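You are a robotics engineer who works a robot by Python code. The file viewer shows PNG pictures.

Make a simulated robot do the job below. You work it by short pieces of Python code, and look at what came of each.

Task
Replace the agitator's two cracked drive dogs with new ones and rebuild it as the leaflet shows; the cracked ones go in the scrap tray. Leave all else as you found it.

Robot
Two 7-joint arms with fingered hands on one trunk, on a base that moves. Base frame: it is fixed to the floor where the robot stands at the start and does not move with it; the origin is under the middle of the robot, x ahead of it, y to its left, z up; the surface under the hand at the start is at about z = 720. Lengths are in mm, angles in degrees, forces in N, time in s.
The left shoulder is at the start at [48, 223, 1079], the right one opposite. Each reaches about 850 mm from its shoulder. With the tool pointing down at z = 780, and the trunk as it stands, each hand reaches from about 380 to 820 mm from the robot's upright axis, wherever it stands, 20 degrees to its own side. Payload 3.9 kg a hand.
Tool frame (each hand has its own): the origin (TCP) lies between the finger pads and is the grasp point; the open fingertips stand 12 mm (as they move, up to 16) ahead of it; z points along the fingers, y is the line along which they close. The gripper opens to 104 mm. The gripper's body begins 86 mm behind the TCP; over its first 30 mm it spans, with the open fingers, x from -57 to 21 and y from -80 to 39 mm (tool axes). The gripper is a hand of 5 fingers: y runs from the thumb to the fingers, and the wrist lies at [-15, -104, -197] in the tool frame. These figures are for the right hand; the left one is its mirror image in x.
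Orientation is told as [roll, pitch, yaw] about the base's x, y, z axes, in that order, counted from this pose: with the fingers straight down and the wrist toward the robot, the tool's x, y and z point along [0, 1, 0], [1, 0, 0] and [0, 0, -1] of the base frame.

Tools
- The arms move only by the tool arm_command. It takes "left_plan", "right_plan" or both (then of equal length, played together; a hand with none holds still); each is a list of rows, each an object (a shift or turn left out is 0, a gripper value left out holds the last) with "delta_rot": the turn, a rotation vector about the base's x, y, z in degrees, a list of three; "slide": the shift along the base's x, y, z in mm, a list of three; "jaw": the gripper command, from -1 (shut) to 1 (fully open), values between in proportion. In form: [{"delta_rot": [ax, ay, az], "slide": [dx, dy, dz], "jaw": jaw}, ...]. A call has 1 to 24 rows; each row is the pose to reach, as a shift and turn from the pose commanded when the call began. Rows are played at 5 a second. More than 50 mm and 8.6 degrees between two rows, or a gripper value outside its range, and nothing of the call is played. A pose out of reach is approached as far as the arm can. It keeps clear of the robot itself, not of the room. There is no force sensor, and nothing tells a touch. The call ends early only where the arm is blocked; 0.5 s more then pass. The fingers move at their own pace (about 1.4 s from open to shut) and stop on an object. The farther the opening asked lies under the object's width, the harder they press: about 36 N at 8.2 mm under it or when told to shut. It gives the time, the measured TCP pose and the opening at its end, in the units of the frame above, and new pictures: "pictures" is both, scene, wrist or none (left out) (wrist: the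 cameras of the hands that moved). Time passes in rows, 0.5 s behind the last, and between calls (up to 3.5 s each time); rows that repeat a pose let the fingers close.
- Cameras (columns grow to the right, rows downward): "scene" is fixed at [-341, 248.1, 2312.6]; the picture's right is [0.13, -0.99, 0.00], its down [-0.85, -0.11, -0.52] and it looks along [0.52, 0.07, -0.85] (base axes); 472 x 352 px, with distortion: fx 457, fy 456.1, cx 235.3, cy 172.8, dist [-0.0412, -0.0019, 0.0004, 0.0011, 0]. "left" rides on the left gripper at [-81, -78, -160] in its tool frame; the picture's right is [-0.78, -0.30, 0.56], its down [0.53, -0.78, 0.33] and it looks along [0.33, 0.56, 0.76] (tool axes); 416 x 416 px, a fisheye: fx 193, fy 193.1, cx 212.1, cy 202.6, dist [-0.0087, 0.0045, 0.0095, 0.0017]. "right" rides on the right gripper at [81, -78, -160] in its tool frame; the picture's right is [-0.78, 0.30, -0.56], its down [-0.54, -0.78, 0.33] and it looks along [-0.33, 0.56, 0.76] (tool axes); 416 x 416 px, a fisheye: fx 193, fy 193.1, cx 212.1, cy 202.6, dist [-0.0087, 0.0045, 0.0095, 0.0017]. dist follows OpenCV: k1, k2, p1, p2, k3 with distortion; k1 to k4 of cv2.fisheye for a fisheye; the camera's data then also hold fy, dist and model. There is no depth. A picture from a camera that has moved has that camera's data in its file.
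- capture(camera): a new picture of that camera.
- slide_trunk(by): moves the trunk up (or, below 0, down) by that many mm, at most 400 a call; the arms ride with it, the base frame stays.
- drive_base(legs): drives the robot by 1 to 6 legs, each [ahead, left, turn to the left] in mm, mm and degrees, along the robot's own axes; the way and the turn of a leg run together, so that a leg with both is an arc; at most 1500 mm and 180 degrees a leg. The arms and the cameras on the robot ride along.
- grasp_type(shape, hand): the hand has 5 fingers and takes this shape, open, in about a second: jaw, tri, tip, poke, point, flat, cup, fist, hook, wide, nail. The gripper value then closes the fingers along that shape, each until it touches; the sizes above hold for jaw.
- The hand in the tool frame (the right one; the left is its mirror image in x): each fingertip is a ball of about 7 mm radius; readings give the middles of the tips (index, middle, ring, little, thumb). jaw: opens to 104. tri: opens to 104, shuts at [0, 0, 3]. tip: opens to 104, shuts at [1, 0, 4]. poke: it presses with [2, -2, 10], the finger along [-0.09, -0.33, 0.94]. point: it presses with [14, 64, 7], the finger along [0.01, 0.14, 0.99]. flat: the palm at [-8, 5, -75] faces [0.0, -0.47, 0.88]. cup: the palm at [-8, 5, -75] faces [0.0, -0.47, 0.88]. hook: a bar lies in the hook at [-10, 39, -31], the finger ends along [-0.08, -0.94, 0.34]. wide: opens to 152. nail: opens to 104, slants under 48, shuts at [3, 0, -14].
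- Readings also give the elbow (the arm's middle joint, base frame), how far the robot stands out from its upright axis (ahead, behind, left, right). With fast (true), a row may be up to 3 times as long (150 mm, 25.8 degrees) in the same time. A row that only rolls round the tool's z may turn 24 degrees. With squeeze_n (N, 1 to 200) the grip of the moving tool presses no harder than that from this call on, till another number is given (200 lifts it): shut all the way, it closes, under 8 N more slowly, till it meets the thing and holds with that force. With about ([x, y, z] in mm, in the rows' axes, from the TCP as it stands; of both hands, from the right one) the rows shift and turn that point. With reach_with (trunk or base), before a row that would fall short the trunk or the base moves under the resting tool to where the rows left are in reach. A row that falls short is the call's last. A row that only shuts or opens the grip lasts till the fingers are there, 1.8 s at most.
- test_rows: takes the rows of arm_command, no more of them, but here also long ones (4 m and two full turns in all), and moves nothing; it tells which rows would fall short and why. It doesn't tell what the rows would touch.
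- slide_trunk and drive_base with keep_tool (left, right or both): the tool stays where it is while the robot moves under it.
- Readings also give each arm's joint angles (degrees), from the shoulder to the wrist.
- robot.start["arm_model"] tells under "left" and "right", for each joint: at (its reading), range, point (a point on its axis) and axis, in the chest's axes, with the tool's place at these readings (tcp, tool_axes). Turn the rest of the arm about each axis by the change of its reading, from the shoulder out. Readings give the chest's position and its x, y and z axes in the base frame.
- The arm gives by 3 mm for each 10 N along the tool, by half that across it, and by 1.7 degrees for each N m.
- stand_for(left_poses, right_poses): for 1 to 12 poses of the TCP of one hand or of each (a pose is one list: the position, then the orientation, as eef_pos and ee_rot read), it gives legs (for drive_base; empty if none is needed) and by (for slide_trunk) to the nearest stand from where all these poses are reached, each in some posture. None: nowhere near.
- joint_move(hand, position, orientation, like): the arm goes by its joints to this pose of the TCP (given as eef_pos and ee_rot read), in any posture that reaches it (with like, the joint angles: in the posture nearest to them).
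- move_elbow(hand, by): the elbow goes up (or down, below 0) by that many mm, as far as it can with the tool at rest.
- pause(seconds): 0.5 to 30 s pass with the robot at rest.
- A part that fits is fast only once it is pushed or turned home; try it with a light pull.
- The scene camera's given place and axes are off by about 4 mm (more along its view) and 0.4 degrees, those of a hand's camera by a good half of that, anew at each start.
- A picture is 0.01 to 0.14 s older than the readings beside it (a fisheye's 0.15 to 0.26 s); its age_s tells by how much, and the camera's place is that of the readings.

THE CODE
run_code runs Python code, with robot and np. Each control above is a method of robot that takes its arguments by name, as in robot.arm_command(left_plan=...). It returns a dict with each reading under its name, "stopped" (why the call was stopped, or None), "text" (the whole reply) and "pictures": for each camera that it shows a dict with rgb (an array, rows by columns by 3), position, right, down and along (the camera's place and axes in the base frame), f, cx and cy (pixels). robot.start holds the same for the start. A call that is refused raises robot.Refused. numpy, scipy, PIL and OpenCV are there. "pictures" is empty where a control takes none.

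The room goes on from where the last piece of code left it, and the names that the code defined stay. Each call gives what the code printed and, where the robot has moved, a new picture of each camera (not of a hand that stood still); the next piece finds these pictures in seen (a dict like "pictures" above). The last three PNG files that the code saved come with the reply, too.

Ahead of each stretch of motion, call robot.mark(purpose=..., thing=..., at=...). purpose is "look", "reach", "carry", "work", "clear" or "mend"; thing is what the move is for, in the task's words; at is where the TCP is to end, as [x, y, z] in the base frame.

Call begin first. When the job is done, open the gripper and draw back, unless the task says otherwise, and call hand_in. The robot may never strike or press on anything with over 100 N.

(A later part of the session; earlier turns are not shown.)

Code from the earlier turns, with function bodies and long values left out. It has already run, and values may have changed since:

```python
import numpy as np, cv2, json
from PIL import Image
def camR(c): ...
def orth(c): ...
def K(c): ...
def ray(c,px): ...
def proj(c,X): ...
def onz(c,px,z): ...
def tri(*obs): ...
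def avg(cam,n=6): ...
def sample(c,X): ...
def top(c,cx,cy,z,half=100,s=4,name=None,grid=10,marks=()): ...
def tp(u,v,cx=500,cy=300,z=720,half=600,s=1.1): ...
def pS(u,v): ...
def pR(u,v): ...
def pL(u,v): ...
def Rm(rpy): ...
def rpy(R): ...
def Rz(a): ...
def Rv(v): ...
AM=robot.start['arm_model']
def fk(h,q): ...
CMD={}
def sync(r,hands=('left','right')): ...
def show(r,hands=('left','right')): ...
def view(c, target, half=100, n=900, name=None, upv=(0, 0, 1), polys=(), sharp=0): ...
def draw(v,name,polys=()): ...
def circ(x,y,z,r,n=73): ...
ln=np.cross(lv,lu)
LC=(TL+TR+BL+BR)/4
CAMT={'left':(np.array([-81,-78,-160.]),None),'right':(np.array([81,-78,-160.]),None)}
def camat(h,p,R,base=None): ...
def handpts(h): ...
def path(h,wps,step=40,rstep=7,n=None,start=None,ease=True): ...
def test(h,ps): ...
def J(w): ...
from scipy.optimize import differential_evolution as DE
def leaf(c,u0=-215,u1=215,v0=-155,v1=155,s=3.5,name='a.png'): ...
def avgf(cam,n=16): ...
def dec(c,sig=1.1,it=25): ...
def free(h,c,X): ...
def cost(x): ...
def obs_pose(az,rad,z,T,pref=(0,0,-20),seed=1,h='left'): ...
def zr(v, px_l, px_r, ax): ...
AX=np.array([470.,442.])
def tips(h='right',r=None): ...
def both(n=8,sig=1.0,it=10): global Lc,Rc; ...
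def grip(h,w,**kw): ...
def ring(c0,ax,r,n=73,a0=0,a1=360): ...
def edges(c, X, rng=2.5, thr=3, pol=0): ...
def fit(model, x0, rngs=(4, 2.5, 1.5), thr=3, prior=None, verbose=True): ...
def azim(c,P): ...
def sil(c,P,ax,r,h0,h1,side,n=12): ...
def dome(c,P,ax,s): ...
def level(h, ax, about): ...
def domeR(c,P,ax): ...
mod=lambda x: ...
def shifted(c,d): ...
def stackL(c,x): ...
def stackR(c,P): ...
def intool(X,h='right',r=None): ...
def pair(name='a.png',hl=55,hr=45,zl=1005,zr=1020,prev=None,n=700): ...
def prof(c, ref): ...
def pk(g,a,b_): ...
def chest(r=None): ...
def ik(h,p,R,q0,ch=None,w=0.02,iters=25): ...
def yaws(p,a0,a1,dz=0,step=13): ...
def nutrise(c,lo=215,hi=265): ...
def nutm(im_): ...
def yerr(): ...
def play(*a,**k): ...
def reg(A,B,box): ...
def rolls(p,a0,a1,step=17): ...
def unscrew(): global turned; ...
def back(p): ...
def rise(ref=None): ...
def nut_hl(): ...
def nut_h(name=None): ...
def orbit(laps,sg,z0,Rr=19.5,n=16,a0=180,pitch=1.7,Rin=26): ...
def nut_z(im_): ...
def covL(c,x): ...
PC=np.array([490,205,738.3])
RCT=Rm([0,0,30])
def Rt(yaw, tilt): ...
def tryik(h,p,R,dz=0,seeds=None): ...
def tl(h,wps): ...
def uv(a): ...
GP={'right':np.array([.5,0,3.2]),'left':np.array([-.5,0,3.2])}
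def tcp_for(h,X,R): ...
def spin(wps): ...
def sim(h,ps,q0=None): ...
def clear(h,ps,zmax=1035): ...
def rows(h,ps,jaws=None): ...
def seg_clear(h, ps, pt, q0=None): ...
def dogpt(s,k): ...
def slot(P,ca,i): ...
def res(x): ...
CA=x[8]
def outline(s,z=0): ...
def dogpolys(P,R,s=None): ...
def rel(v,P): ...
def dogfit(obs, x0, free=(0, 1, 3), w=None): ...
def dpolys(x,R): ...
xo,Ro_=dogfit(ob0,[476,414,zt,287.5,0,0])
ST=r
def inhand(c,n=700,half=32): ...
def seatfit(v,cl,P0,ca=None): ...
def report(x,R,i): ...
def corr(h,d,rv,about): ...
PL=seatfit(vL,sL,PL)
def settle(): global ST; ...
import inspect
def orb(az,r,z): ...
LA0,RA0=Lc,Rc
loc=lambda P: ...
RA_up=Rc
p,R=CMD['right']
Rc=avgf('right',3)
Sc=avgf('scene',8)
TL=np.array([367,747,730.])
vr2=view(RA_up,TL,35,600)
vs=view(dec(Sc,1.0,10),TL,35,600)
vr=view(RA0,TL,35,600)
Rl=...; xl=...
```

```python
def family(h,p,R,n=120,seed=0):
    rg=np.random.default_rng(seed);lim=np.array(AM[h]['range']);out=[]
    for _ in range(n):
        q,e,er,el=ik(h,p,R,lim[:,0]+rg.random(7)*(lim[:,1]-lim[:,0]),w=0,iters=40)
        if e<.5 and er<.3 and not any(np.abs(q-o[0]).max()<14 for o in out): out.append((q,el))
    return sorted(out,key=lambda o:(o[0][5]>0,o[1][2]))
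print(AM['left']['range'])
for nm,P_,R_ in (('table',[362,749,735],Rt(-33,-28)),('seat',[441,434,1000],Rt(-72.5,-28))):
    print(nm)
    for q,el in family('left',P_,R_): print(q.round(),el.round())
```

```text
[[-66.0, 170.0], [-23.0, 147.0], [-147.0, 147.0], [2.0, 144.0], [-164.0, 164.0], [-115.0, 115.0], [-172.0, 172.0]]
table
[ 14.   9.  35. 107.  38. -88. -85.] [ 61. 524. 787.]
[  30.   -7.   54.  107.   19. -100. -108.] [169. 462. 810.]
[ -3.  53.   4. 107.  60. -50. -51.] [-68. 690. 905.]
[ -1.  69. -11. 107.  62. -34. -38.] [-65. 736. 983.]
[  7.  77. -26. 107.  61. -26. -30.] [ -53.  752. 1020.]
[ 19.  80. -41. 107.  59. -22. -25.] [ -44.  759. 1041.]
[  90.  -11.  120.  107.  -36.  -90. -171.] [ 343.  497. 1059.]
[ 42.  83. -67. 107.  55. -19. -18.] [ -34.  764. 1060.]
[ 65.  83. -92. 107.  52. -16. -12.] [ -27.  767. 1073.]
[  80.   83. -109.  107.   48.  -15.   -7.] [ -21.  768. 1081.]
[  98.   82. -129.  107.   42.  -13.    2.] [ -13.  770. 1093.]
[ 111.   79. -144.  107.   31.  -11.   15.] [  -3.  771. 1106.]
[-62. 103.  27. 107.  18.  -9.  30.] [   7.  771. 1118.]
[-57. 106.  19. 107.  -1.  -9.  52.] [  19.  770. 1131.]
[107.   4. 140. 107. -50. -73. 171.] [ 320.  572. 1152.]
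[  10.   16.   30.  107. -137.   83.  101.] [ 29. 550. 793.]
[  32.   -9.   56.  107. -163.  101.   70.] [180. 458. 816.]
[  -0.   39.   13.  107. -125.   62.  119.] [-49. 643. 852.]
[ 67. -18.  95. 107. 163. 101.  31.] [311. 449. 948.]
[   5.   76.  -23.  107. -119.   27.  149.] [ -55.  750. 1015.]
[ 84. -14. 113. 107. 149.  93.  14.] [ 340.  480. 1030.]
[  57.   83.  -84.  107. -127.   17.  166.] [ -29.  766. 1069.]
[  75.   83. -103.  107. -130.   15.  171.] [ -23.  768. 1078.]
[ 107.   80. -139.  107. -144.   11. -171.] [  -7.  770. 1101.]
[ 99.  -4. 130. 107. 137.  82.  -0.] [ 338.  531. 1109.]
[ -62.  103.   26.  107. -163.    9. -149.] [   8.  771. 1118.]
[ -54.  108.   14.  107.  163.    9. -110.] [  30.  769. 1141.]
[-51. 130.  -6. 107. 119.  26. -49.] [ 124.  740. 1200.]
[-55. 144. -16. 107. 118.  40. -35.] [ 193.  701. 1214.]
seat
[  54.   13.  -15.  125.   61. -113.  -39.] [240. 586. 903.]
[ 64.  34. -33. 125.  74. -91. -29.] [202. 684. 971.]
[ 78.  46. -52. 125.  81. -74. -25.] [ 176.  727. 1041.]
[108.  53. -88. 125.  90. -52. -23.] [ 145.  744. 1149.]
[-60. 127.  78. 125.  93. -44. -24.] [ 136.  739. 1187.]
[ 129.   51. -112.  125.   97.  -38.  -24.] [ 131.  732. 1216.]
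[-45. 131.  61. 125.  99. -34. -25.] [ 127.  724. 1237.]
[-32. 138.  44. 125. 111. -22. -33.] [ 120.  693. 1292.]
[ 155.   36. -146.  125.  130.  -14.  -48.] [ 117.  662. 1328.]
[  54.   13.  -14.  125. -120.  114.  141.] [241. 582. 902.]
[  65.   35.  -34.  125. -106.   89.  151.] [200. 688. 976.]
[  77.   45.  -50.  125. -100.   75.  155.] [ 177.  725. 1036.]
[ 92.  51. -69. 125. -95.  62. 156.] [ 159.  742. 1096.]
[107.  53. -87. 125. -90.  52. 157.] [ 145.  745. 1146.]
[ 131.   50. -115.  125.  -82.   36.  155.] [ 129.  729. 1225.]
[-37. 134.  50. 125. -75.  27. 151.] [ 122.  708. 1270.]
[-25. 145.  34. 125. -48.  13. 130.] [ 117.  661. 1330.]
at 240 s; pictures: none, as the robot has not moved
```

```python
def jsim(h,q0,q1,n=10):
    Cp,CR=chest()
    for s in np.linspace(0,1,n+1):
        q=np.array(q0)*(1-s)+np.array(q1)*s;P,Rq,pts,_=fk(h,q);P=Cp+CR@P;Rw=CR@Rq;H=P+handpts(h)@Rw.T
        print(round(s,1),P.round(),'el',(Cp+CR@pts[3]).round(),'zmin',H[:,2].min().round(),'axis',np.hypot(*(H[:,:2]-AX).T).min().round(),'leaf',((H-LC)@ln).min().round())
RLg=Rt(-32,-30);HLo=np.array([360,747,830.])
q1,e,er,el=ik('left',HLo,RLg,[-3,53,4,107,60,-50,-51],w=0);print(q1.round(),el.round(),e)
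jsim('left',ST['left_joint angles'],q1)
OBS=[CMD['left'][0].copy(),CMD['left'][1].copy()]
for q,el in family('left',*OBS): print(q.round(),el.round())
```

```text
[ -3.  60.  13. 117.  62. -58. -41.] [-70. 715. 943.] 3.469311768564496e-13
0.0 [553. 558. 945.] el [ 171.  726. 1177.] zmin 917.0 axis 147.0 leaf 130.0
0.1 [564. 624. 979.] el [ 128.  743. 1185.] zmin 941.0 axis 186.0 leaf 143.0
0.2 [ 560.  694. 1008.] el [  84.  755. 1184.] zmin 964.0 axis 228.0 leaf 160.0
0.3 [ 540.  763. 1026.] el [  41.  763. 1175.] zmin 980.0 axis 260.0 leaf 181.0
0.4 [ 507.  824. 1028.] el [   2.  767. 1157.] zmin 982.0 axis 290.0 leaf 200.0
0.5 [ 467.  869. 1012.] el [ -31.  766. 1131.] zmin 969.0 axis 315.0 leaf 214.0
0.6 [426. 892. 980.] el [ -57.  762. 1100.] zmin 943.0 axis 333.0 leaf 221.0
0.7 [392. 890. 937.] el [ -75.  754. 1063.] zmin 908.0 axis 340.0 leaf 221.0
0.8 [370. 863. 893.] el [ -83.  744. 1023.] zmin 873.0 axis 339.0 leaf 216.0
0.9 [360. 813. 855.] el [-81. 731. 982.] zmin 843.0 axis 307.0 leaf 211.0
1.0 [360. 747. 830.] el [-70. 715. 943.] zmin 820.0 axis 241.0 leaf 210.0
[  56.    8.   13.   79.   54. -106.  -34.] [257. 566. 909.]
[  59.   -2.   26.   79.   39. -113.  -42.] [283. 523. 921.]
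[ 55.  24.  -9.  79.  76. -89. -27.] [212. 640. 922.]
[ 61.  38. -30.  79.  94. -74. -25.] [181. 695. 964.]
[ 73.  48. -56.  79. 111. -60. -28.] [ 164.  729. 1023.]
[ 90.  52. -85.  79. 131. -49. -37.] [ 159.  741. 1084.]
[ 113.   48. -121.   79.  163.  -40.  -56.] [ 168.  732. 1160.]
[ 118.  -15.  131.   79.  -71.  -94. -106.] [ 331.  466. 1213.]
[ -54.  141.   32.   79. -163.  -40.  -78.] [ 189.  701. 1219.]
[ 125.   -7.  146.   79.  -83.  -83. -109.] [ 311.  502. 1248.]
[  56.    8.   13.   79. -125.  105.  146.] [256. 567. 909.]
[ 58.  34. -23.  79. -92.  79. 155.] [190. 679. 948.]
[ 67.  44. -45.  79. -76.  65. 154.] [169. 717. 997.]
[ 90.  52. -85.  79. -49.  49. 143.] [ 159.  741. 1083.]
[ 105.   51. -108.   79.  -30.   42.  133.] [ 162.  739. 1132.]
[ 125.   40. -146.   79.   14.   40.  104.] [ 187.  704. 1215.]
[-52. 144.  27.  79.  24.  41.  97.] [ 195.  691. 1230.]
[125.  -7. 146.  79.  97.  83.  71.] [ 311.  502. 1248.]
at 240 s; pictures: none, as the robot has not moved
```

```python
robot.mark(purpose='reach',thing='second new drive dog',at=[362,748,735])
r=robot.grasp_type(shape='tip',hand='left')
HLo=np.array([360,747,812.])
q1,e,er,el=ik('left',HLo,RLg,[0,55,8,113,60,-55,-45],w=0);print(q1.round(),el.round(),e)
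r=robot.joint_move(hand='left',position=HLo.tolist(),orientation=np.array(rpy(RLg)).tolist(),like=q1.tolist());ST=r
print(r['text'])
CMD['left']=[HLo.copy(),RLg.copy()]
Lc=dec(avgf('left',6),1.0,10)
vl=view(Lc,(362,748,730),45,900,'a.png',polys=dpolys(xl,Rl))
```

```text
[ -4.  57.  12. 116.  60. -57. -43.] [-70. 706. 929.] 1.8852829216231156e-13
clock: 245.3
left_eef_pos: [360.0, 746.6, 812.4]
left_ee_rot: [30.0, -0.2, -32.0]
left_gripper_width: 98.7
left_shape: tip
left_fingertips: [[-0.3, 57.7, 2.2], [9.3, -4.5, -46.7], [24.4, -6.5, -54.7], [37.2, -8.0, -62.0], [0.4, -59.9, 2.0]]
left_joint angles: [-3.5, 57.9, 11.1, 115.9, 60.1, -56.9, -42.7]
left_elbow: [-72.2, 706.7, 934.4]
right_eef_pos: [765.2, 273.4, 851.1]
right_ee_rot: [-39.8, 0.2, 109.8]
right_gripper_width: 39.8
right_shape: tip
right_fingertips: [[0.3, 26.1, 4.0], [-8.5, -3.0, -48.1], [-24.5, -7.1, -54.6], [-36.0, -8.2, -62.2], [-0.6, -26.8, 2.8]]
right_joint angles: [69.8, 29.6, -54.1, 61.6, -91.6, 52.9, 88.1]
right_elbow: [452.9, -46.6, 985.5]
trunk travel left (down, up): [-222.0, 169.0]
robot x, y, heading: [47.8, 221.0, 17.2]
stands out: [721.0, 406.0, 578.0, 448.0]
chest position: [47.7, 220.3, 1106.2]
chest axes: [[0.9502, 0.2937, -0.1037], [-0.2954, 0.9554, -0.0009], [0.0988, 0.0315, 0.9946]]
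at 245 s; pictures: scene, left, a.png
```

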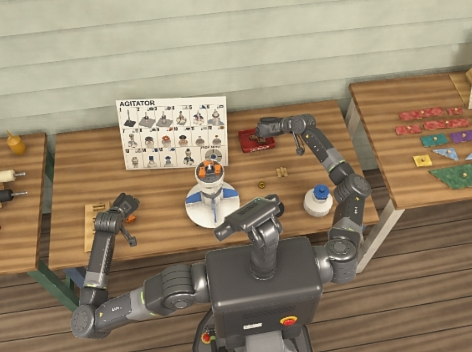

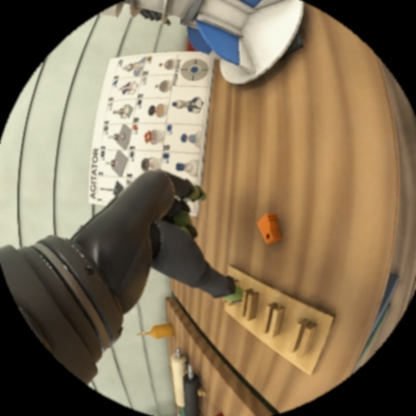

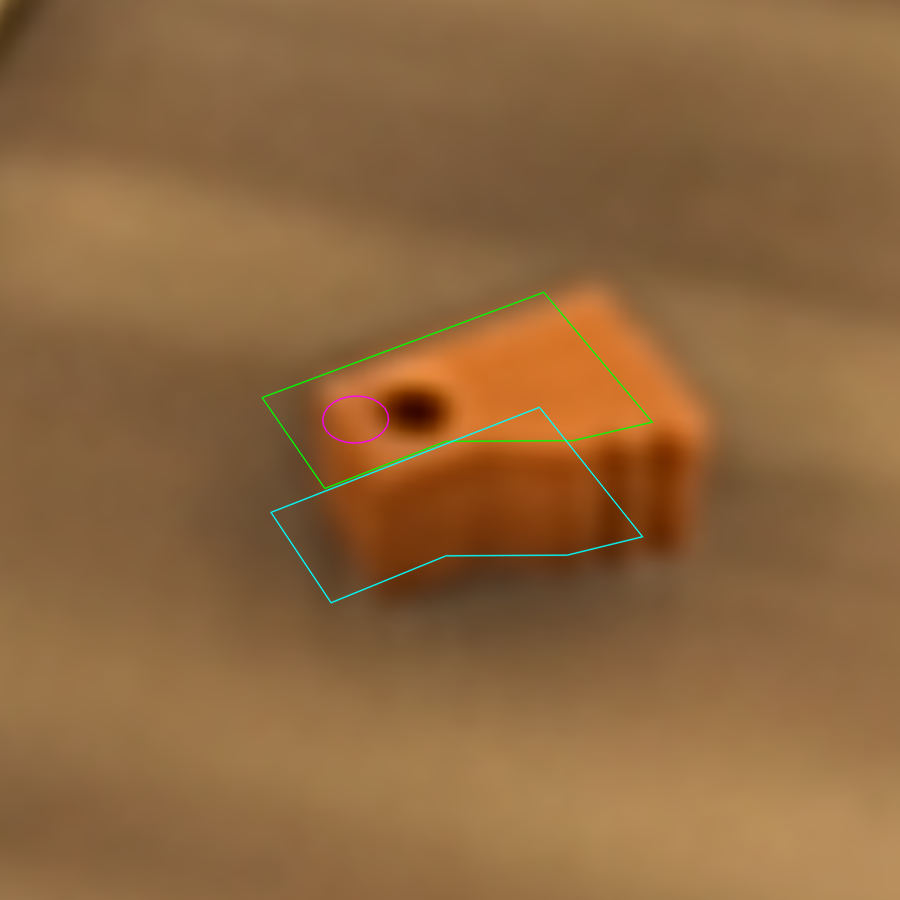

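```python
xl,Rl=dogfit([(vl,'hole',414,411),(vl,'ni',316,385),(vl,'wi',603,281),(vl,'wo',713,421),(vl,'no',378,482),(vl,'nob',382,600),(vl,'wob',692,545)],[367,747,737,-125,0,0],free=(0,1,3))
xl2,_=dogfit([(vl,'hole',414,411),(vl,'ni',316,385),(vl,'wi',603,281),(vl,'wo',713,421),(vl,'no',378,482),(vl,'nob',382,600),(vl,'wob',692,545)],[367,747,737,-125,0,0],free=(0,1,2,3))
tp=tips('left');print(tp)
def sph(c,P,r=7):
    d=P-np.array(c['position']);d/=np.linalg.norm(d);a=np.cross(d,[0,0,1]);a/=np.linalg.norm(a);b=np.cross(d,a);t=np.linspace(0,2*np.pi,30)
    return P+r*(np.outer(np.cos(t),a)+np.outer(np.sin(t),b))
v=view(Lc,(tp[0]+tp[4])/2+[0,0,-20],95,1100,'a.png',polys=dpolys(xl,Rl)+[sph(Lc,tp[0]),sph(Lc,tp[4])])
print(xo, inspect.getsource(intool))
```

```text
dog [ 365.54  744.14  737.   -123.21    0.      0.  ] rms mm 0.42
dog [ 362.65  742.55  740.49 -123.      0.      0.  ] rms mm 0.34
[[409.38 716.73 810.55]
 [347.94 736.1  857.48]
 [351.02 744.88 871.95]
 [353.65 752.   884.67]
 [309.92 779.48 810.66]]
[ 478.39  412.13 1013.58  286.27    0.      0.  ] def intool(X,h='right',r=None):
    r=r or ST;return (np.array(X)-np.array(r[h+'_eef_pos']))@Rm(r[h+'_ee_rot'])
at 245 s; pictures: a.png
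```

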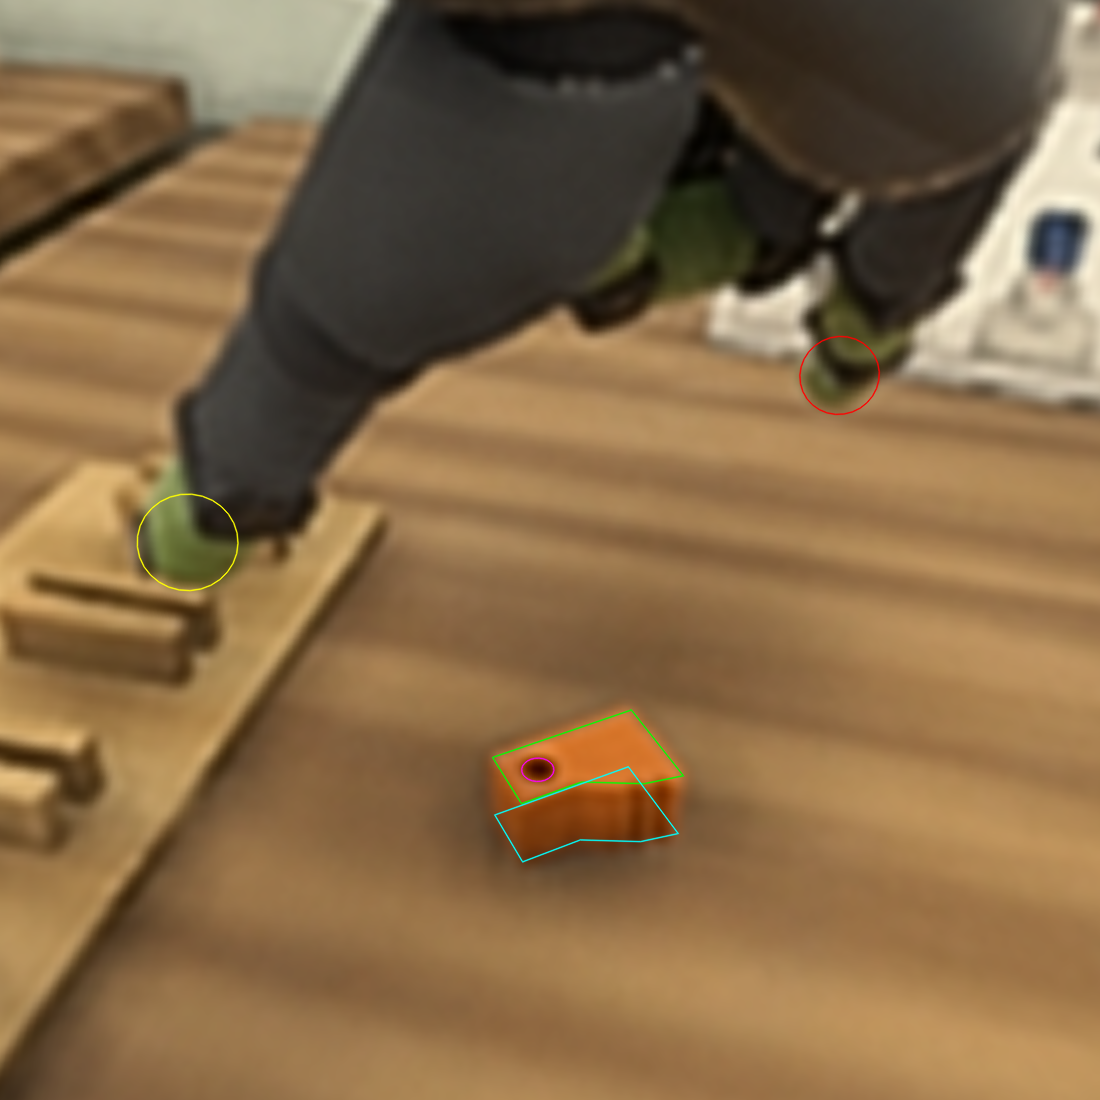

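```python
RLg=Rt(-33.1,-30)
XL=np.r_[(xl[:3]+Rl@[0.5,0,0])[:2],732.0];GL=tcp_for('left',XL,RLg);print(GL)
ps=path('left',[(GL+[0,0,22],RLg)],step=14)
play({'left':ps},{'left':J(44)})
settle()
Lc=dec(avgf('left',8),1.0,10)
tp=tips('left');print(tp,ST['left_fingertips'])
vl=view(Lc,(365,744,742),45,1000,'a.png',polys=dpolys(xl,Rl)+[sph(Lc,tp[0]),sph(Lc,tp[4])])
```

```text
[364.63 742.74 735.02]
left [365.7, 742.5, 758.5] [29.8, -0.1, -32.9] w 38.1 q [-3.2, 53.3, 5.6, 111.1, 57.0, -51.6, -47.4] el [-68.4, 691.7, 906.6]
t 246.7 stopped None base [47.8, 221.1, 17.2] chest [48.3, 220.7, 1105.2]
 err [ 1.07 -0.24  1.48] [-0.22  0.03  0.2 ]
[[391.11 727.83 754.31]
 [352.76 731.67 803.51]
 [356.29 741.79 818.92]
 [358.98 747.08 830.95]
 [341.72 759.75 755.46]] [[-0.6, 29.6, 4.2], [8.6, -4.6, -47.3], [25.3, -7.1, -55.5], [36.4, -7.7, -63.0], [0.0, -29.2, 3.1]]
at 247 s; pictures: scene, left, a.png
```

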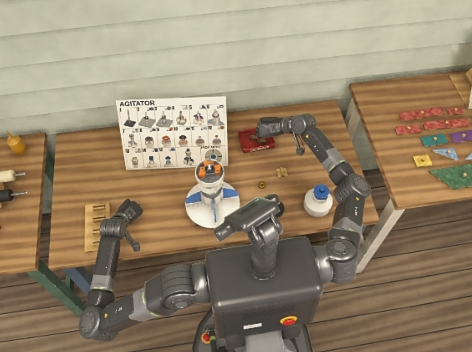

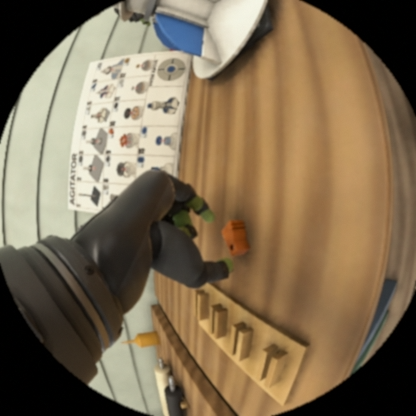

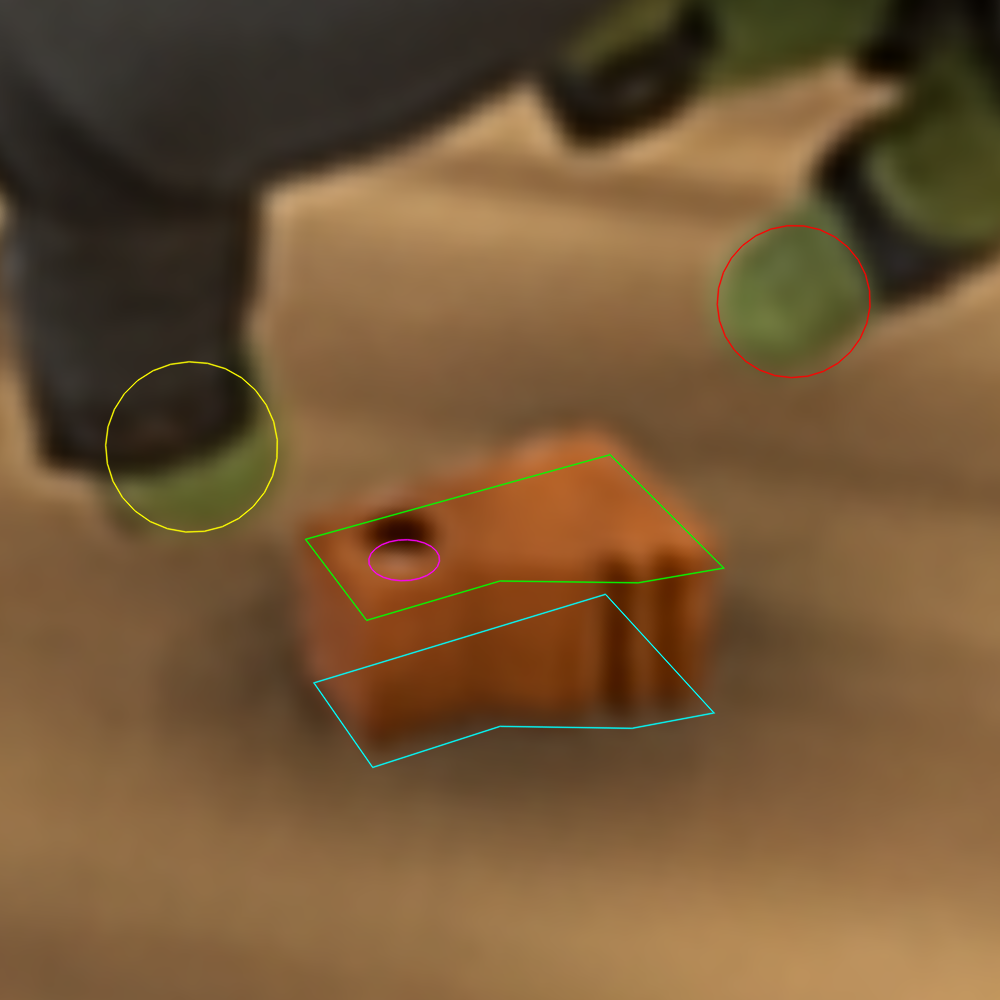

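```python
ob2=[(vl,'hole',400,534),(vl,'ni',298,519),(vl,'wi',603,427),(vl,'wo',722,540),(vl,'no',362,596),(vl,'nob',372,745),(vl,'wob',708,690)]
xa,_=dogfit(ob2,[367,747,737,-125,0,0],free=(0,1,3))
xb,_=dogfit(ob2,[367,747,737,-125,0,0],free=(0,1,2,3))
xc,_=dogfit(ob2,[367,747,739,-125,0,0],free=(0,1,3))
Cp,CR=chest();P,Rq,_,_=fk('left',ST['left_joint angles']);print(Cp+CR@P,ST['left_eef_pos'],CMD['left'][0],Lc['position'])
for x in (xa,xb,xc): print(intool(x[:3]+[0,0,-5],'left'),(x[:3]-(tp[0]+tp[4])/2)@Rz(x[3]))
```

```text
dog [ 368.52  746.34  737.   -122.39    0.      0.  ] rms mm 0.31
dog [ 365.39  744.53  739.68 -122.04    0.      0.  ] rms mm 0.16
dog [ 366.18  744.99  739.   -122.13    0.      0.  ] rms mm 0.18
[365.24 741.83 757.99] [365.4, 742.6, 758.2] [364.63 742.74 757.02] [219.2 659.5 855.2]
[-8.83  0.54 25.14] [ -3.28   0.41 -17.88]
[-10.29  -1.09  21.21] [ -0.08  -1.26 -15.21]
[-9.92 -0.68 22.21] [ -0.89  -0.83 -15.88]
at 247 s; pictures: none, as the robot has not moved
```

```python
RLg=Rt(-32.5,-30);GL2=CMD['left'][0]+[0,0,-21.5]+Rz(-122.3)@[-0.8,-0.3,0]
play({'left':path('left',[(GL2,RLg)],step=6)})
grip('left',20,squeeze_n=12)
Lc=dec(avgf('left',8),1.0,10)
tp=tips('left');print(tp,ST['left_fingertips'])
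vl=view(Lc,(365,744,735),40,1000,'a.png',polys=[sph(Lc,tp[0]),sph(Lc,tp[4])])
```

```text
left [366.8, 742.8, 736.6] [29.6, 0.0, -32.3] w 42.9 q [-3.3, 51.7, 3.9, 108.9, 55.5, -49.4, -48.5] el [-70.3, 685.9, 897.5]
t 248.7 stopped None base [47.8, 221.0, 17.2] chest [48.3, 220.7, 1105.2]
 err [ 1.99 -0.78  1.08] [-0.34  0.21  0.2 ]
left [366.7, 742.8, 736.7] [29.8, 0.0, -32.4] w 27.5 q [-3.3, 51.7, 3.9, 109.0, 55.5, -49.4, -48.5] el [-69.3, 684.7, 897.4]
t 250.0 stopped None base [47.8, 221.0, 17.2] chest [48.3, 220.7, 1105.2]
 err [ 1.89 -0.78  1.18] [-0.17  0.11  0.1 ]
[[384.92 733.25 732.72]
 [353.63 729.49 785.25]
 [354.97 739.99 801.12]
 [358.65 745.42 812.01]
 [349.51 756.21 734.22]] [[-0.5, 20.5, 4.3], [8.3, -3.9, -51.2], [24.5, -8.4, -60.2], [35.6, -8.2, -66.4], [0.6, -21.7, 3.2]]
at 250 s; pictures: scene, left, a.png
```

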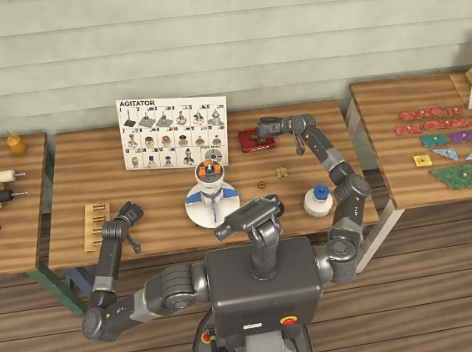

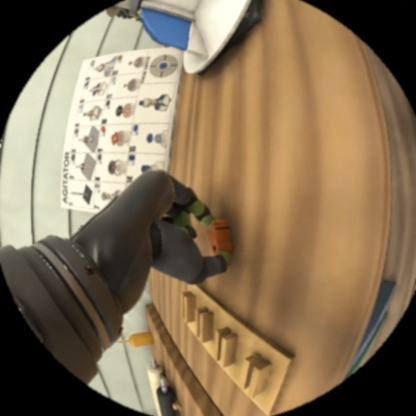

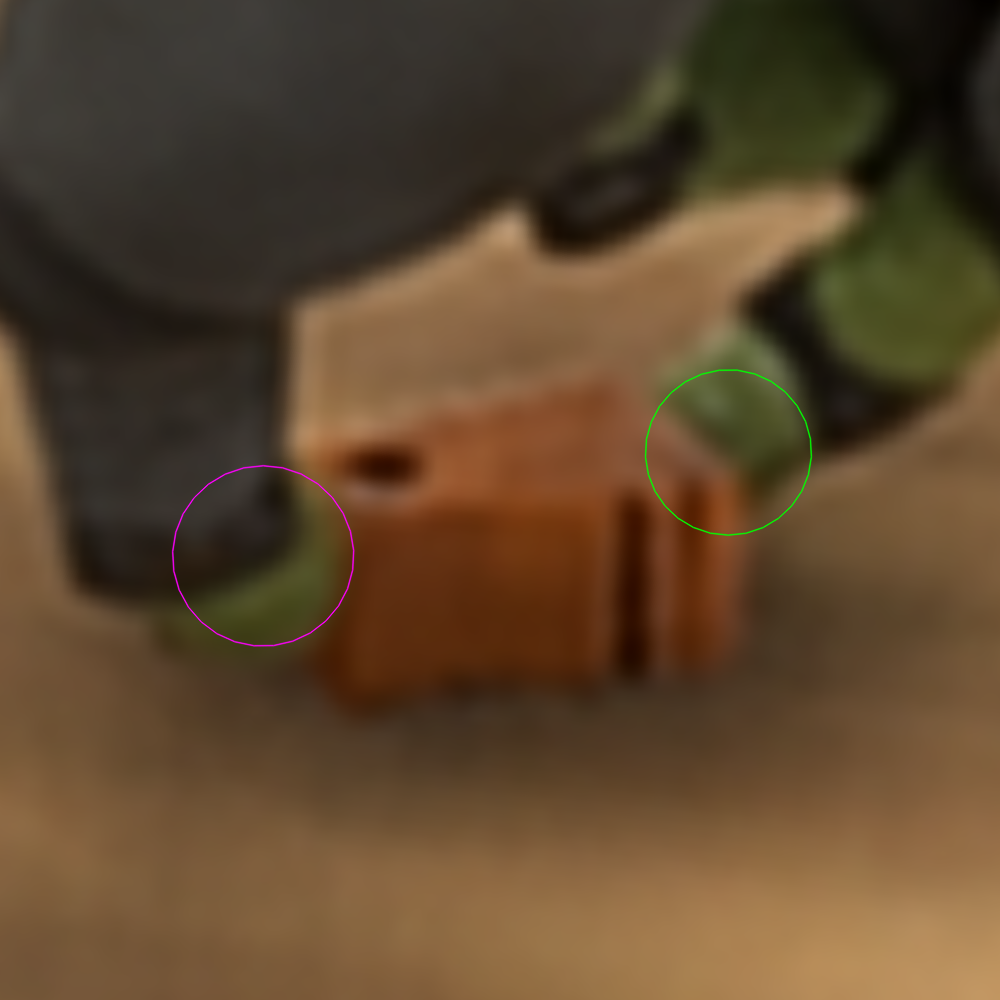

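```python
LgL=Lc
T_=np.array([[444,434,972],[444,434,1020],[470,442,1025],[425,428,985],[470,442,985]],float)
def obs_r(cam,pref=(0,0,50),seed=1):
    cam=np.array(cam,float);h='right'
    def cost(x):
        R=Rm(x);p=cam-R@CAMT[h][0];c=camat(h,p,R);H=p+handpts(h)@R.T
        return 3*np.maximum(22-free(h,c,T_),0).sum()+3*max(0,125-np.hypot(*(H[:,:2]-AX).T).min())+3*max(0,(50-((H-LC)@ln))[H[:,1]>380].max(initial=0))+0.01*((x-pref)**2).sum()
    x=DE(cost,[(-60,60),(-70,30),(-20,120)],seed=seed,maxiter=60).x
    R=Rm(x);return cam-R@CAMT[h][0],R,x,cost(x)
for cam in ([470,285,1060],[485,280,1060],[450,290,1060]):
    P_,R_,x,c_=obs_r(cam);print(cam,P_.round(),x.round(),round(c_,1),free('right',camat('right',P_,R_),T_).round())
    if cam[0]==470:
        OR=(P_,R_)
        for q,el in family('right',P_,R_): print('  ',q.round(),el.round())
print('cover')
for q,el in family('right',PC,RCT): print('  ',q.round(),el.round())
```

```text
[470, 285, 1060] [570. 340. 901.] [ 8. -8. 59.] 2.0 [58. 22. 37. 32. 71.]
   [  45.   -5.   -8.  101.   29. -101.  -14.] [353. 112. 859.]
   [  45.  -22.    8.  101.   11. -108.  -32.] [314. 193. 876.]
   [ 53.  18. -31. 101.  50. -84.   6.] [409.   2. 897.]
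   [ 64.  30. -49. 101.  61. -70.  16.] [439. -51. 956.]
   [ 88.  39. -83. 101.  73. -49.  26.] [ 462.  -85. 1066.]
   [ 100.   39. -100.  101.   79.  -38.   30.] [ 465.  -84. 1118.]
   [-65. 146.  60. 101.  86. -25.  34.] [ 460.  -66. 1183.]
   [ 127.   26. -138.  101.   99.  -10.   32.] [ 445.  -28. 1244.]
   [  46.    0.  -12.  101. -146.   98.  171.] [365.  87. 861.]
   [  44.  -17.    3.  101. -163.  106.  154.] [326. 169. 867.]
   [  56.   22.  -37.  101. -126.   80. -170.] [420. -18. 915.]
   [  73.   35.  -63.  101. -114.   61. -159.] [452. -72. 999.]
   [  95.   39.  -93.  101. -104.   43. -151.] [ 464.  -86. 1096.]
   [ 110.   36. -113.  101.  -97.   30. -147.] [ 462.  -74. 1160.]
   [ 121.   31. -128.  101.  -90.   19. -146.] [ 455.  -52. 1210.]
[485, 280, 1060] [572. 343. 896.] [12. -7. 61.] 3.1 [59. 22. 39. 33. 71.]
[450, 290, 1060] [563. 330. 905.] [ 5. -8. 54.] 1.0 [57. 22. 35. 31. 71.]
cover
   [  8.   5. -12. 125.   5. -89.   2.] [189.   3. 776.]
   [  6. -10.  -2. 125.  -2. -89. -14.] [155.  79. 779.]
   [ 13.  22. -24. 125.  12. -86.  21.] [241. -74. 799.]
   [ 21.  33. -36. 125.  17. -82.  35.] [ 287. -120.  835.]
   [ 32.  43. -50. 125.  21. -78.  48.] [ 331. -149.  882.]
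   [ 45.  48. -66. 125.  23. -73.  59.] [ 366. -160.  926.]
   [ 67.  51. -92. 125.  25. -67.  74.] [ 409. -158.  994.]
   [  81.   50. -108.  125.   25.  -63.   83.] [ 430. -146. 1035.]
   [  99.   42. -131.  125.   23.  -56.  100.] [ 456. -108. 1103.]
   [ 110.   33. -145.  125.   20.  -51.  116.] [ 467.  -62. 1154.]
   [  22.   34.  -37.  125. -162.   82. -144.] [ 291. -123.  839.]
   [  41.   47.  -62.  125. -157.   75. -124.] [ 357. -158.  914.]
   [  86.   48. -114.  125. -155.   61.  -92.] [ 438. -138. 1053.]
   [  98.   43. -129.  125. -156.   57.  -82.] [ 454. -113. 1096.]
   [ 109.   34. -143.  125. -159.   52.  -66.] [ 466.  -69. 1147.]
at 250 s; pictures: none, as the robot has not moved
```

```python
def jsim(h,q0,q1,n=10):
    Cp,CR=chest()
    for s in np.linspace(0,1,n+1):
        q=np.array(q0)*(1-s)+np.array(q1)*s;P,Rq,pts,_=fk(h,q);P=Cp+CR@P;Rw=CR@Rq;H=P+handpts(h)@Rw.T
        print(round(s,1),P.round(),'el',(Cp+CR@pts[3]).round(),'zmin',H[:,2].min().round(),'axis',np.hypot(*(H[:,:2]-AX).T).min().round(),'ymax',H[:,1].max().round(),'xmax',H[:,0].max().round())
for P_,R_ in (OR,(np.array([600,260,915.]),OR[1])):
    qR,e,er,el=ik('right',P_,R_,[80,37,-72,101,68,-55,22],w=0);print(qR.round(),el.round(),e)
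    jsim('right',ST['right_joint angles'],qR)
```

```text
[ 79.  37. -72. 101.  70. -56.  23.] [ 458.  -80. 1029.] 3.711863282265135e-13
0.0 [766. 273. 851.] el [452. -45. 983.] zmin 841.0 axis 257.0 ymax 349.0 xmax 794.0
0.1 [755. 325. 911.] el [454. -48. 988.] zmin 890.0 axis 227.0 ymax 390.0 xmax 786.0
0.2 [746. 357. 971.] el [455. -52. 993.] zmin 937.0 axis 211.0 ymax 416.0 xmax 776.0
0.3 [ 742.  372. 1021.] el [455. -55. 997.] zmin 965.0 axis 204.0 ymax 426.0 xmax 769.0
0.4 [ 744.  374. 1054.] el [ 456.  -59. 1002.] zmin 993.0 axis 204.0 ymax 423.0 xmax 763.0
0.5 [ 747.  371. 1065.] el [ 457.  -62. 1007.] zmin 1007.0 axis 181.0 ymax 417.0 xmax 770.0
0.6 [ 745.  368. 1052.] el [ 457.  -66. 1011.] zmin 994.0 axis 163.0 ymax 412.0 xmax 781.0
0.7 [ 730.  366. 1022.] el [ 457.  -69. 1016.] zmin 966.0 axis 148.0 ymax 411.0 xmax 780.0
0.8 [697. 364. 979.] el [ 458.  -73. 1020.] zmin 933.0 axis 138.0 ymax 412.0 xmax 761.0
0.9 [643. 357. 936.] el [ 458.  -77. 1025.] zmin 903.0 axis 135.0 ymax 412.0 xmax 723.0
1.0 [570. 340. 901.] el [ 458.  -80. 1029.] zmin 884.0 axis 125.0 ymax 407.0 xmax 660.0
[ 79.  49. -69. 101.  81. -55.  11.] [ 435. -140. 1042.] 5.684341886080802e-14
0.0 [766. 273. 851.] el [452. -45. 983.] zmin 841.0 axis 257.0 ymax 349.0 xmax 794.0
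0.1 [760. 315. 914.] el [453. -55. 989.] zmin 893.0 axis 235.0 ymax 379.0 xmax 790.0
0.2 [758. 335. 977.] el [452. -64. 995.] zmin 942.0 axis 228.0 ymax 394.0 xmax 787.0
0.3 [ 761.  337. 1030.] el [ 452.  -74. 1002.] zmin 968.0 axis 233.0 ymax 392.0 xmax 787.0
0.4 [ 770.  327. 1063.] el [ 451.  -84. 1008.] zmin 997.0 axis 244.0 ymax 377.0 xmax 787.0
0.5 [ 778.  312. 1072.] el [ 449.  -93. 1013.] zmin 1015.0 axis 231.0 ymax 358.0 xmax 801.0
0.6 [ 780.  297. 1058.] el [ 447. -103. 1019.] zmin 1001.0 axis 222.0 ymax 341.0 xmax 815.0
0.7 [ 767.  287. 1026.] el [ 445. -112. 1025.] zmin 972.0 axis 215.0 ymax 332.0 xmax 815.0
0.8 [733. 280. 984.] el [ 442. -121. 1031.] zmin 939.0 axis 211.0 ymax 328.0 xmax 795.0
0.9 [676. 273. 944.] el [ 438. -130. 1036.] zmin 912.0 axis 212.0 ymax 330.0 xmax 756.0
1.0 [600. 260. 915.] el [ 435. -140. 1042.] zmin 898.0 axis 189.0 ymax 327.0 xmax 690.0
at 250 s; pictures: none, as the robot has not moved
```

```python
Pm=np.array([595,272,912.])
qR,e,er,el=ik('right',Pm,OR[1],[82,46,-76,101,76,-52,16],w=0);print(qR.round(),el.round(),e)
robot.mark(purpose='reach',thing='cover (wait above it, camera on the empty seat)',at=OR[0].round().tolist())
r=robot.joint_move(hand='right',position=Pm.tolist(),orientation=np.array(rpy(OR[1])).tolist(),like=qR.tolist());ST=r
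print(r['stopped'],r['right_eef_pos'],r['right_ee_rot'],r['right_joint angles'],r['right_elbow'],r['left_gripper_width'],r['left_eef_pos'])
CMD['right']=[Pm.copy(),OR[1].copy()]
r=robot.grasp_type(shape='tri',hand='right');ST=r
HAL=np.array([442,434.4,1011.]);RAL=Rt(CA-90,-30)
p,R=CMD['left']
upL=[(p+[0,0,d],R) for d in (2,7,16)]
wayL=path('left',[(p+[0,-8,75],R),(np.array([372,640,965.]),Rt(-50,-30)),(np.array([398,500,1040.]),Rt(-66,-30)),(np.array([428,440,1032.]),RAL),(HAL,RAL)],start=upL[-1],step=40)
print(len(wayL));test('left',upL+wayL)
for o,pp in list(zip(sim('left',upL+wayL),upL+wayL))[2::2]: print(pp[0].round(),o[0].round(),round(o[1],1),round(o[2],1),o[3].round())
```

```text
[ 83.  48. -74. 102.  81. -52.  13.] [ 440. -134. 1053.] 3.2405734631855066e-13
None [596.1, 271.7, 911.7] [8.0, -7.5, 58.5] [80.9, 47.4, -71.4, 101.5, 80.1, -53.9, 13.0] [436.7, -131.0, 1045.7] 27.2 [366.3, 742.4, 736.8]
15
every row is in reach
left fingertips at the last pose, as now bent (base frame): [[449.0, 417.0, 1007.0], [420.0, 430.0, 1066.0], [430.0, 436.0, 1080.0], [437.0, 439.0, 1091.0], [438.0, 456.0, 1009.0]]
[365. 744. 752.] [ -4.  53.   5. 110.  57. -51. -48.] 0.0 0.0 [-69. 690. 906.]
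[365. 738. 798.] [ -3.  56.   9. 115.  58. -56. -43.] 0.0 0.0 [-67. 703. 923.]
[366. 715. 867.] [  1.  63.  12. 121.  68. -62. -42.] 0.0 0.0 [-59. 726. 956.]
[369. 672. 931.] [ 13.  70.   8. 126.  77. -67. -39.] 0.0 0.0 [-39. 746. 994.]
[374. 622. 980.] [ 35.  71.  -7. 129.  84. -72. -36.] 0.0 0.0 [  -4.  759. 1017.]
[ 384.  558. 1024.] [ 58.  61. -21. 130.  86. -83. -30.] 0.0 0.0 [  72.  755. 1016.]
[ 401.  490. 1040.] [ 70.  51. -32. 130.  85. -86. -25.] 0.0 0.0 [ 141.  738. 1024.]
[ 435.  436. 1023.] [ 74.  42. -41. 126.  80. -83. -26.] 0.0 0.0 [ 188.  713. 1021.]
at 256 s; pictures: scene, right
```

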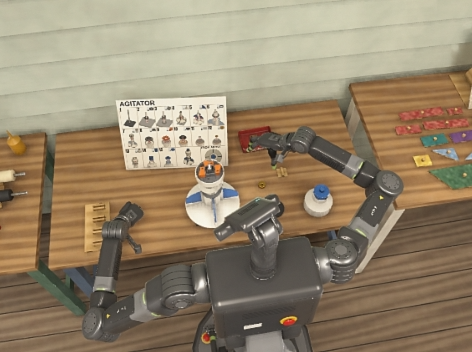

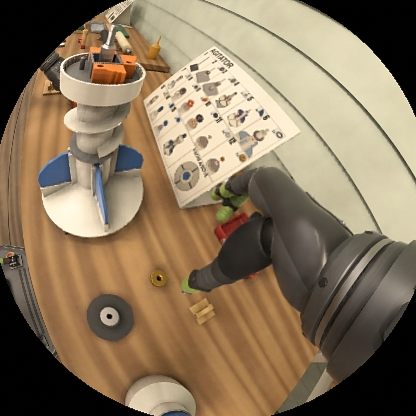

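```python
robot.mark(purpose='carry',thing='second new drive dog onto its pin',at=[442,434,987])
PLN=upL+wayL
psR=path('right',[(np.array([574,332,903.]),OR[1])],n=len(PLN))
play({'left':PLN,'right':psR},{'right':J(44)})
settle()
both(10,1.0,15)
TA=np.array([446,435,992.])
vL=view(Lc,TA,42,900);vR=view(Rc,TA,42,900)
Image.fromarray(np.hstack([vL['rgb'],vR['rgb']])).save('a.png');print(ST['left_fingertips'])
```

```text
left [443.6, 433.1, 1012.1] [29.8, -0.2, -72.5] w 27.7 q [68.0, 36.1, -35.6, 124.9, 75.0, -88.3, -27.8] el [200.8, 694.7, 988.8]
right [573.5, 332.5, 903.7] [8.1, -7.6, 58.6] w 43.9 q [81.0, 38.8, -73.1, 101.4, 71.4, -54.8, 22.9] el [457.0, -90.0, 1038.5]
t 259.9 stopped None base [47.8, 221.0, 17.2] chest [48.8, 220.3, 1104.2]
 err [ 1.6 -1.3  1.1] [-0.25  0.13  0.05]
 err [-0.5  0.5  0.7] [-0.09 -0.02  0.01]
["left joints allow a turn about the tool's z of: [180.0, -80.0]", "right joints allow a turn about the tool's z of: [170.0, -160.0]"]
[[-1.5, 18.2, 4.5], [7.8, -2.9, -59.3], [24.8, -5.7, -65.0], [37.6, -5.9, -71.0], [0.3, -21.8, 3.2]]
at 260 s; pictures: scene, right, left, a.png
```

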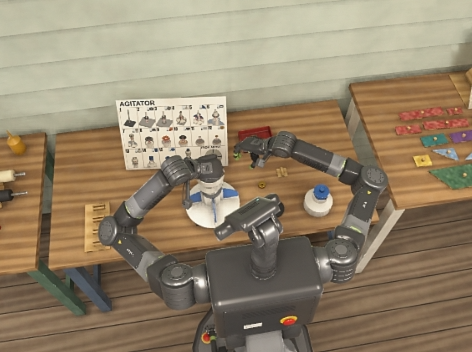

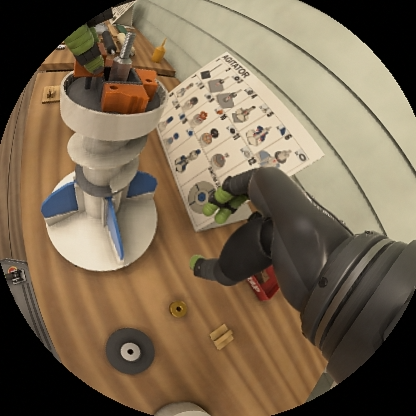

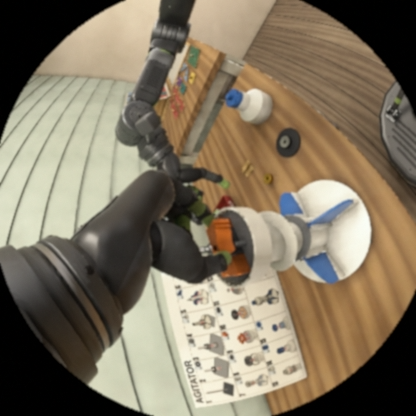

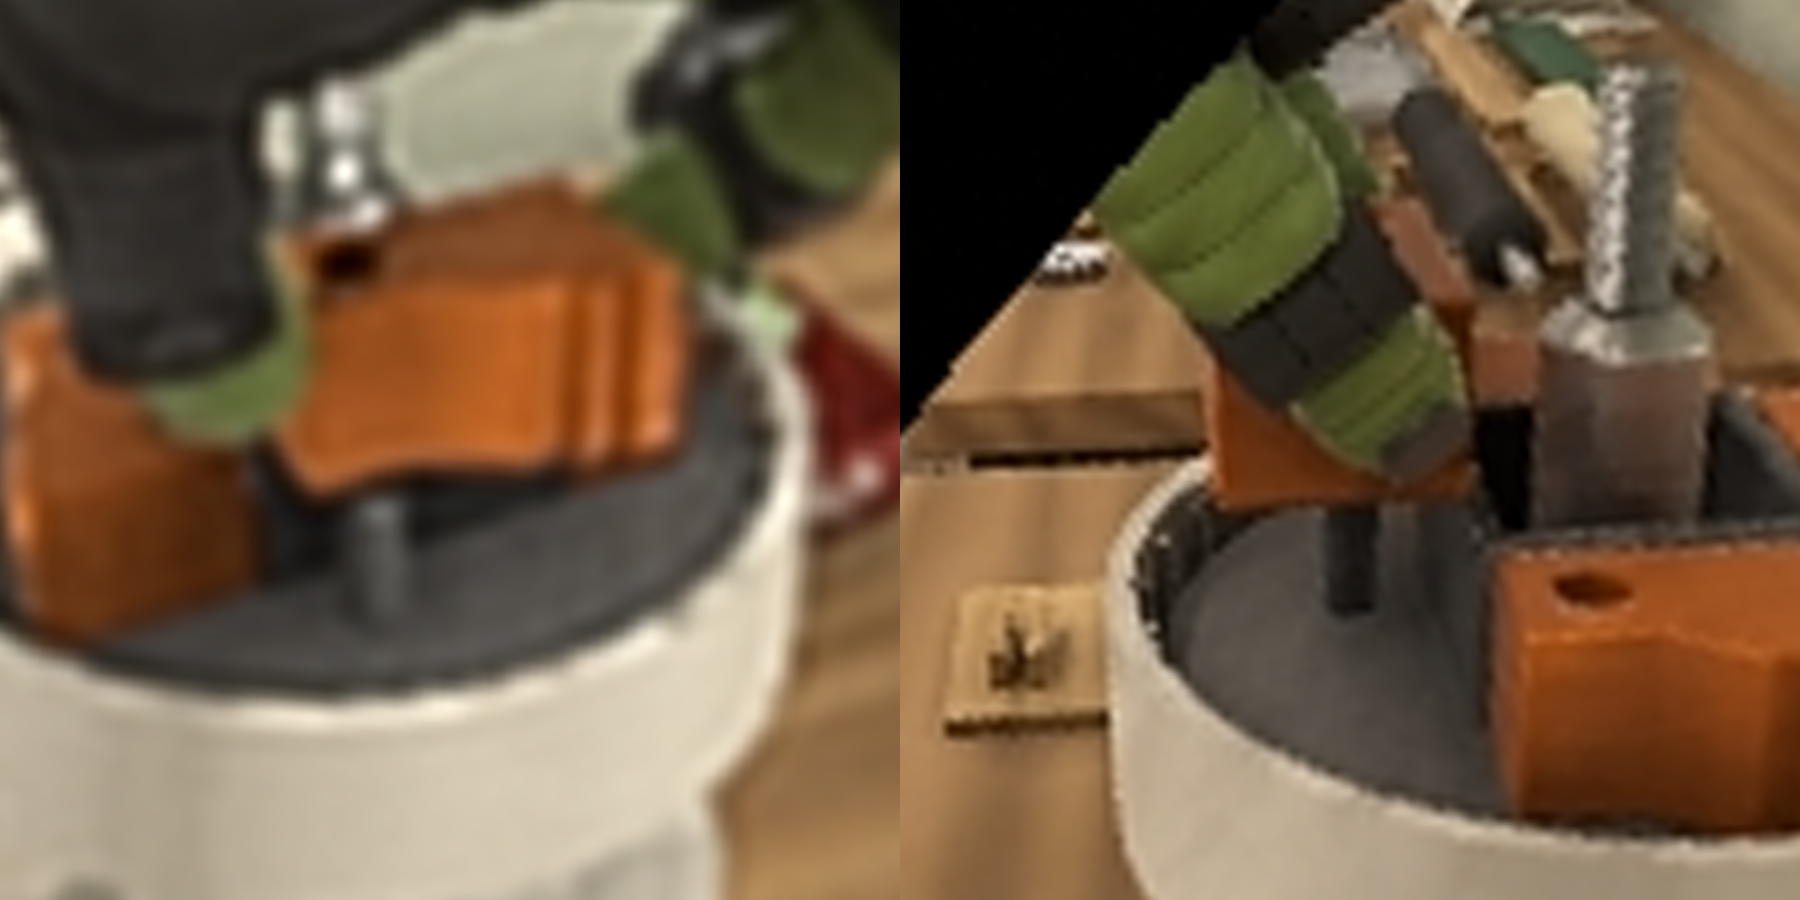

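```python
Rc=dec(avgf('right',10),0.6,6)
vL=view(Lc,TA+[0,0,0],34,1200);vR=view(Rc,TA+[8,0,0],38,1200)
def gam(v,g=.75):
    v=dict(v);v['rgb']=(255*(np.clip(v['rgb'],0,255)/255.)**g).astype(np.uint8);return v
draw(gam(vL),'a.png',[]);draw(gam(vR),'b.png',[])
```

```text
at 260 s; pictures: a.png, b.png
```

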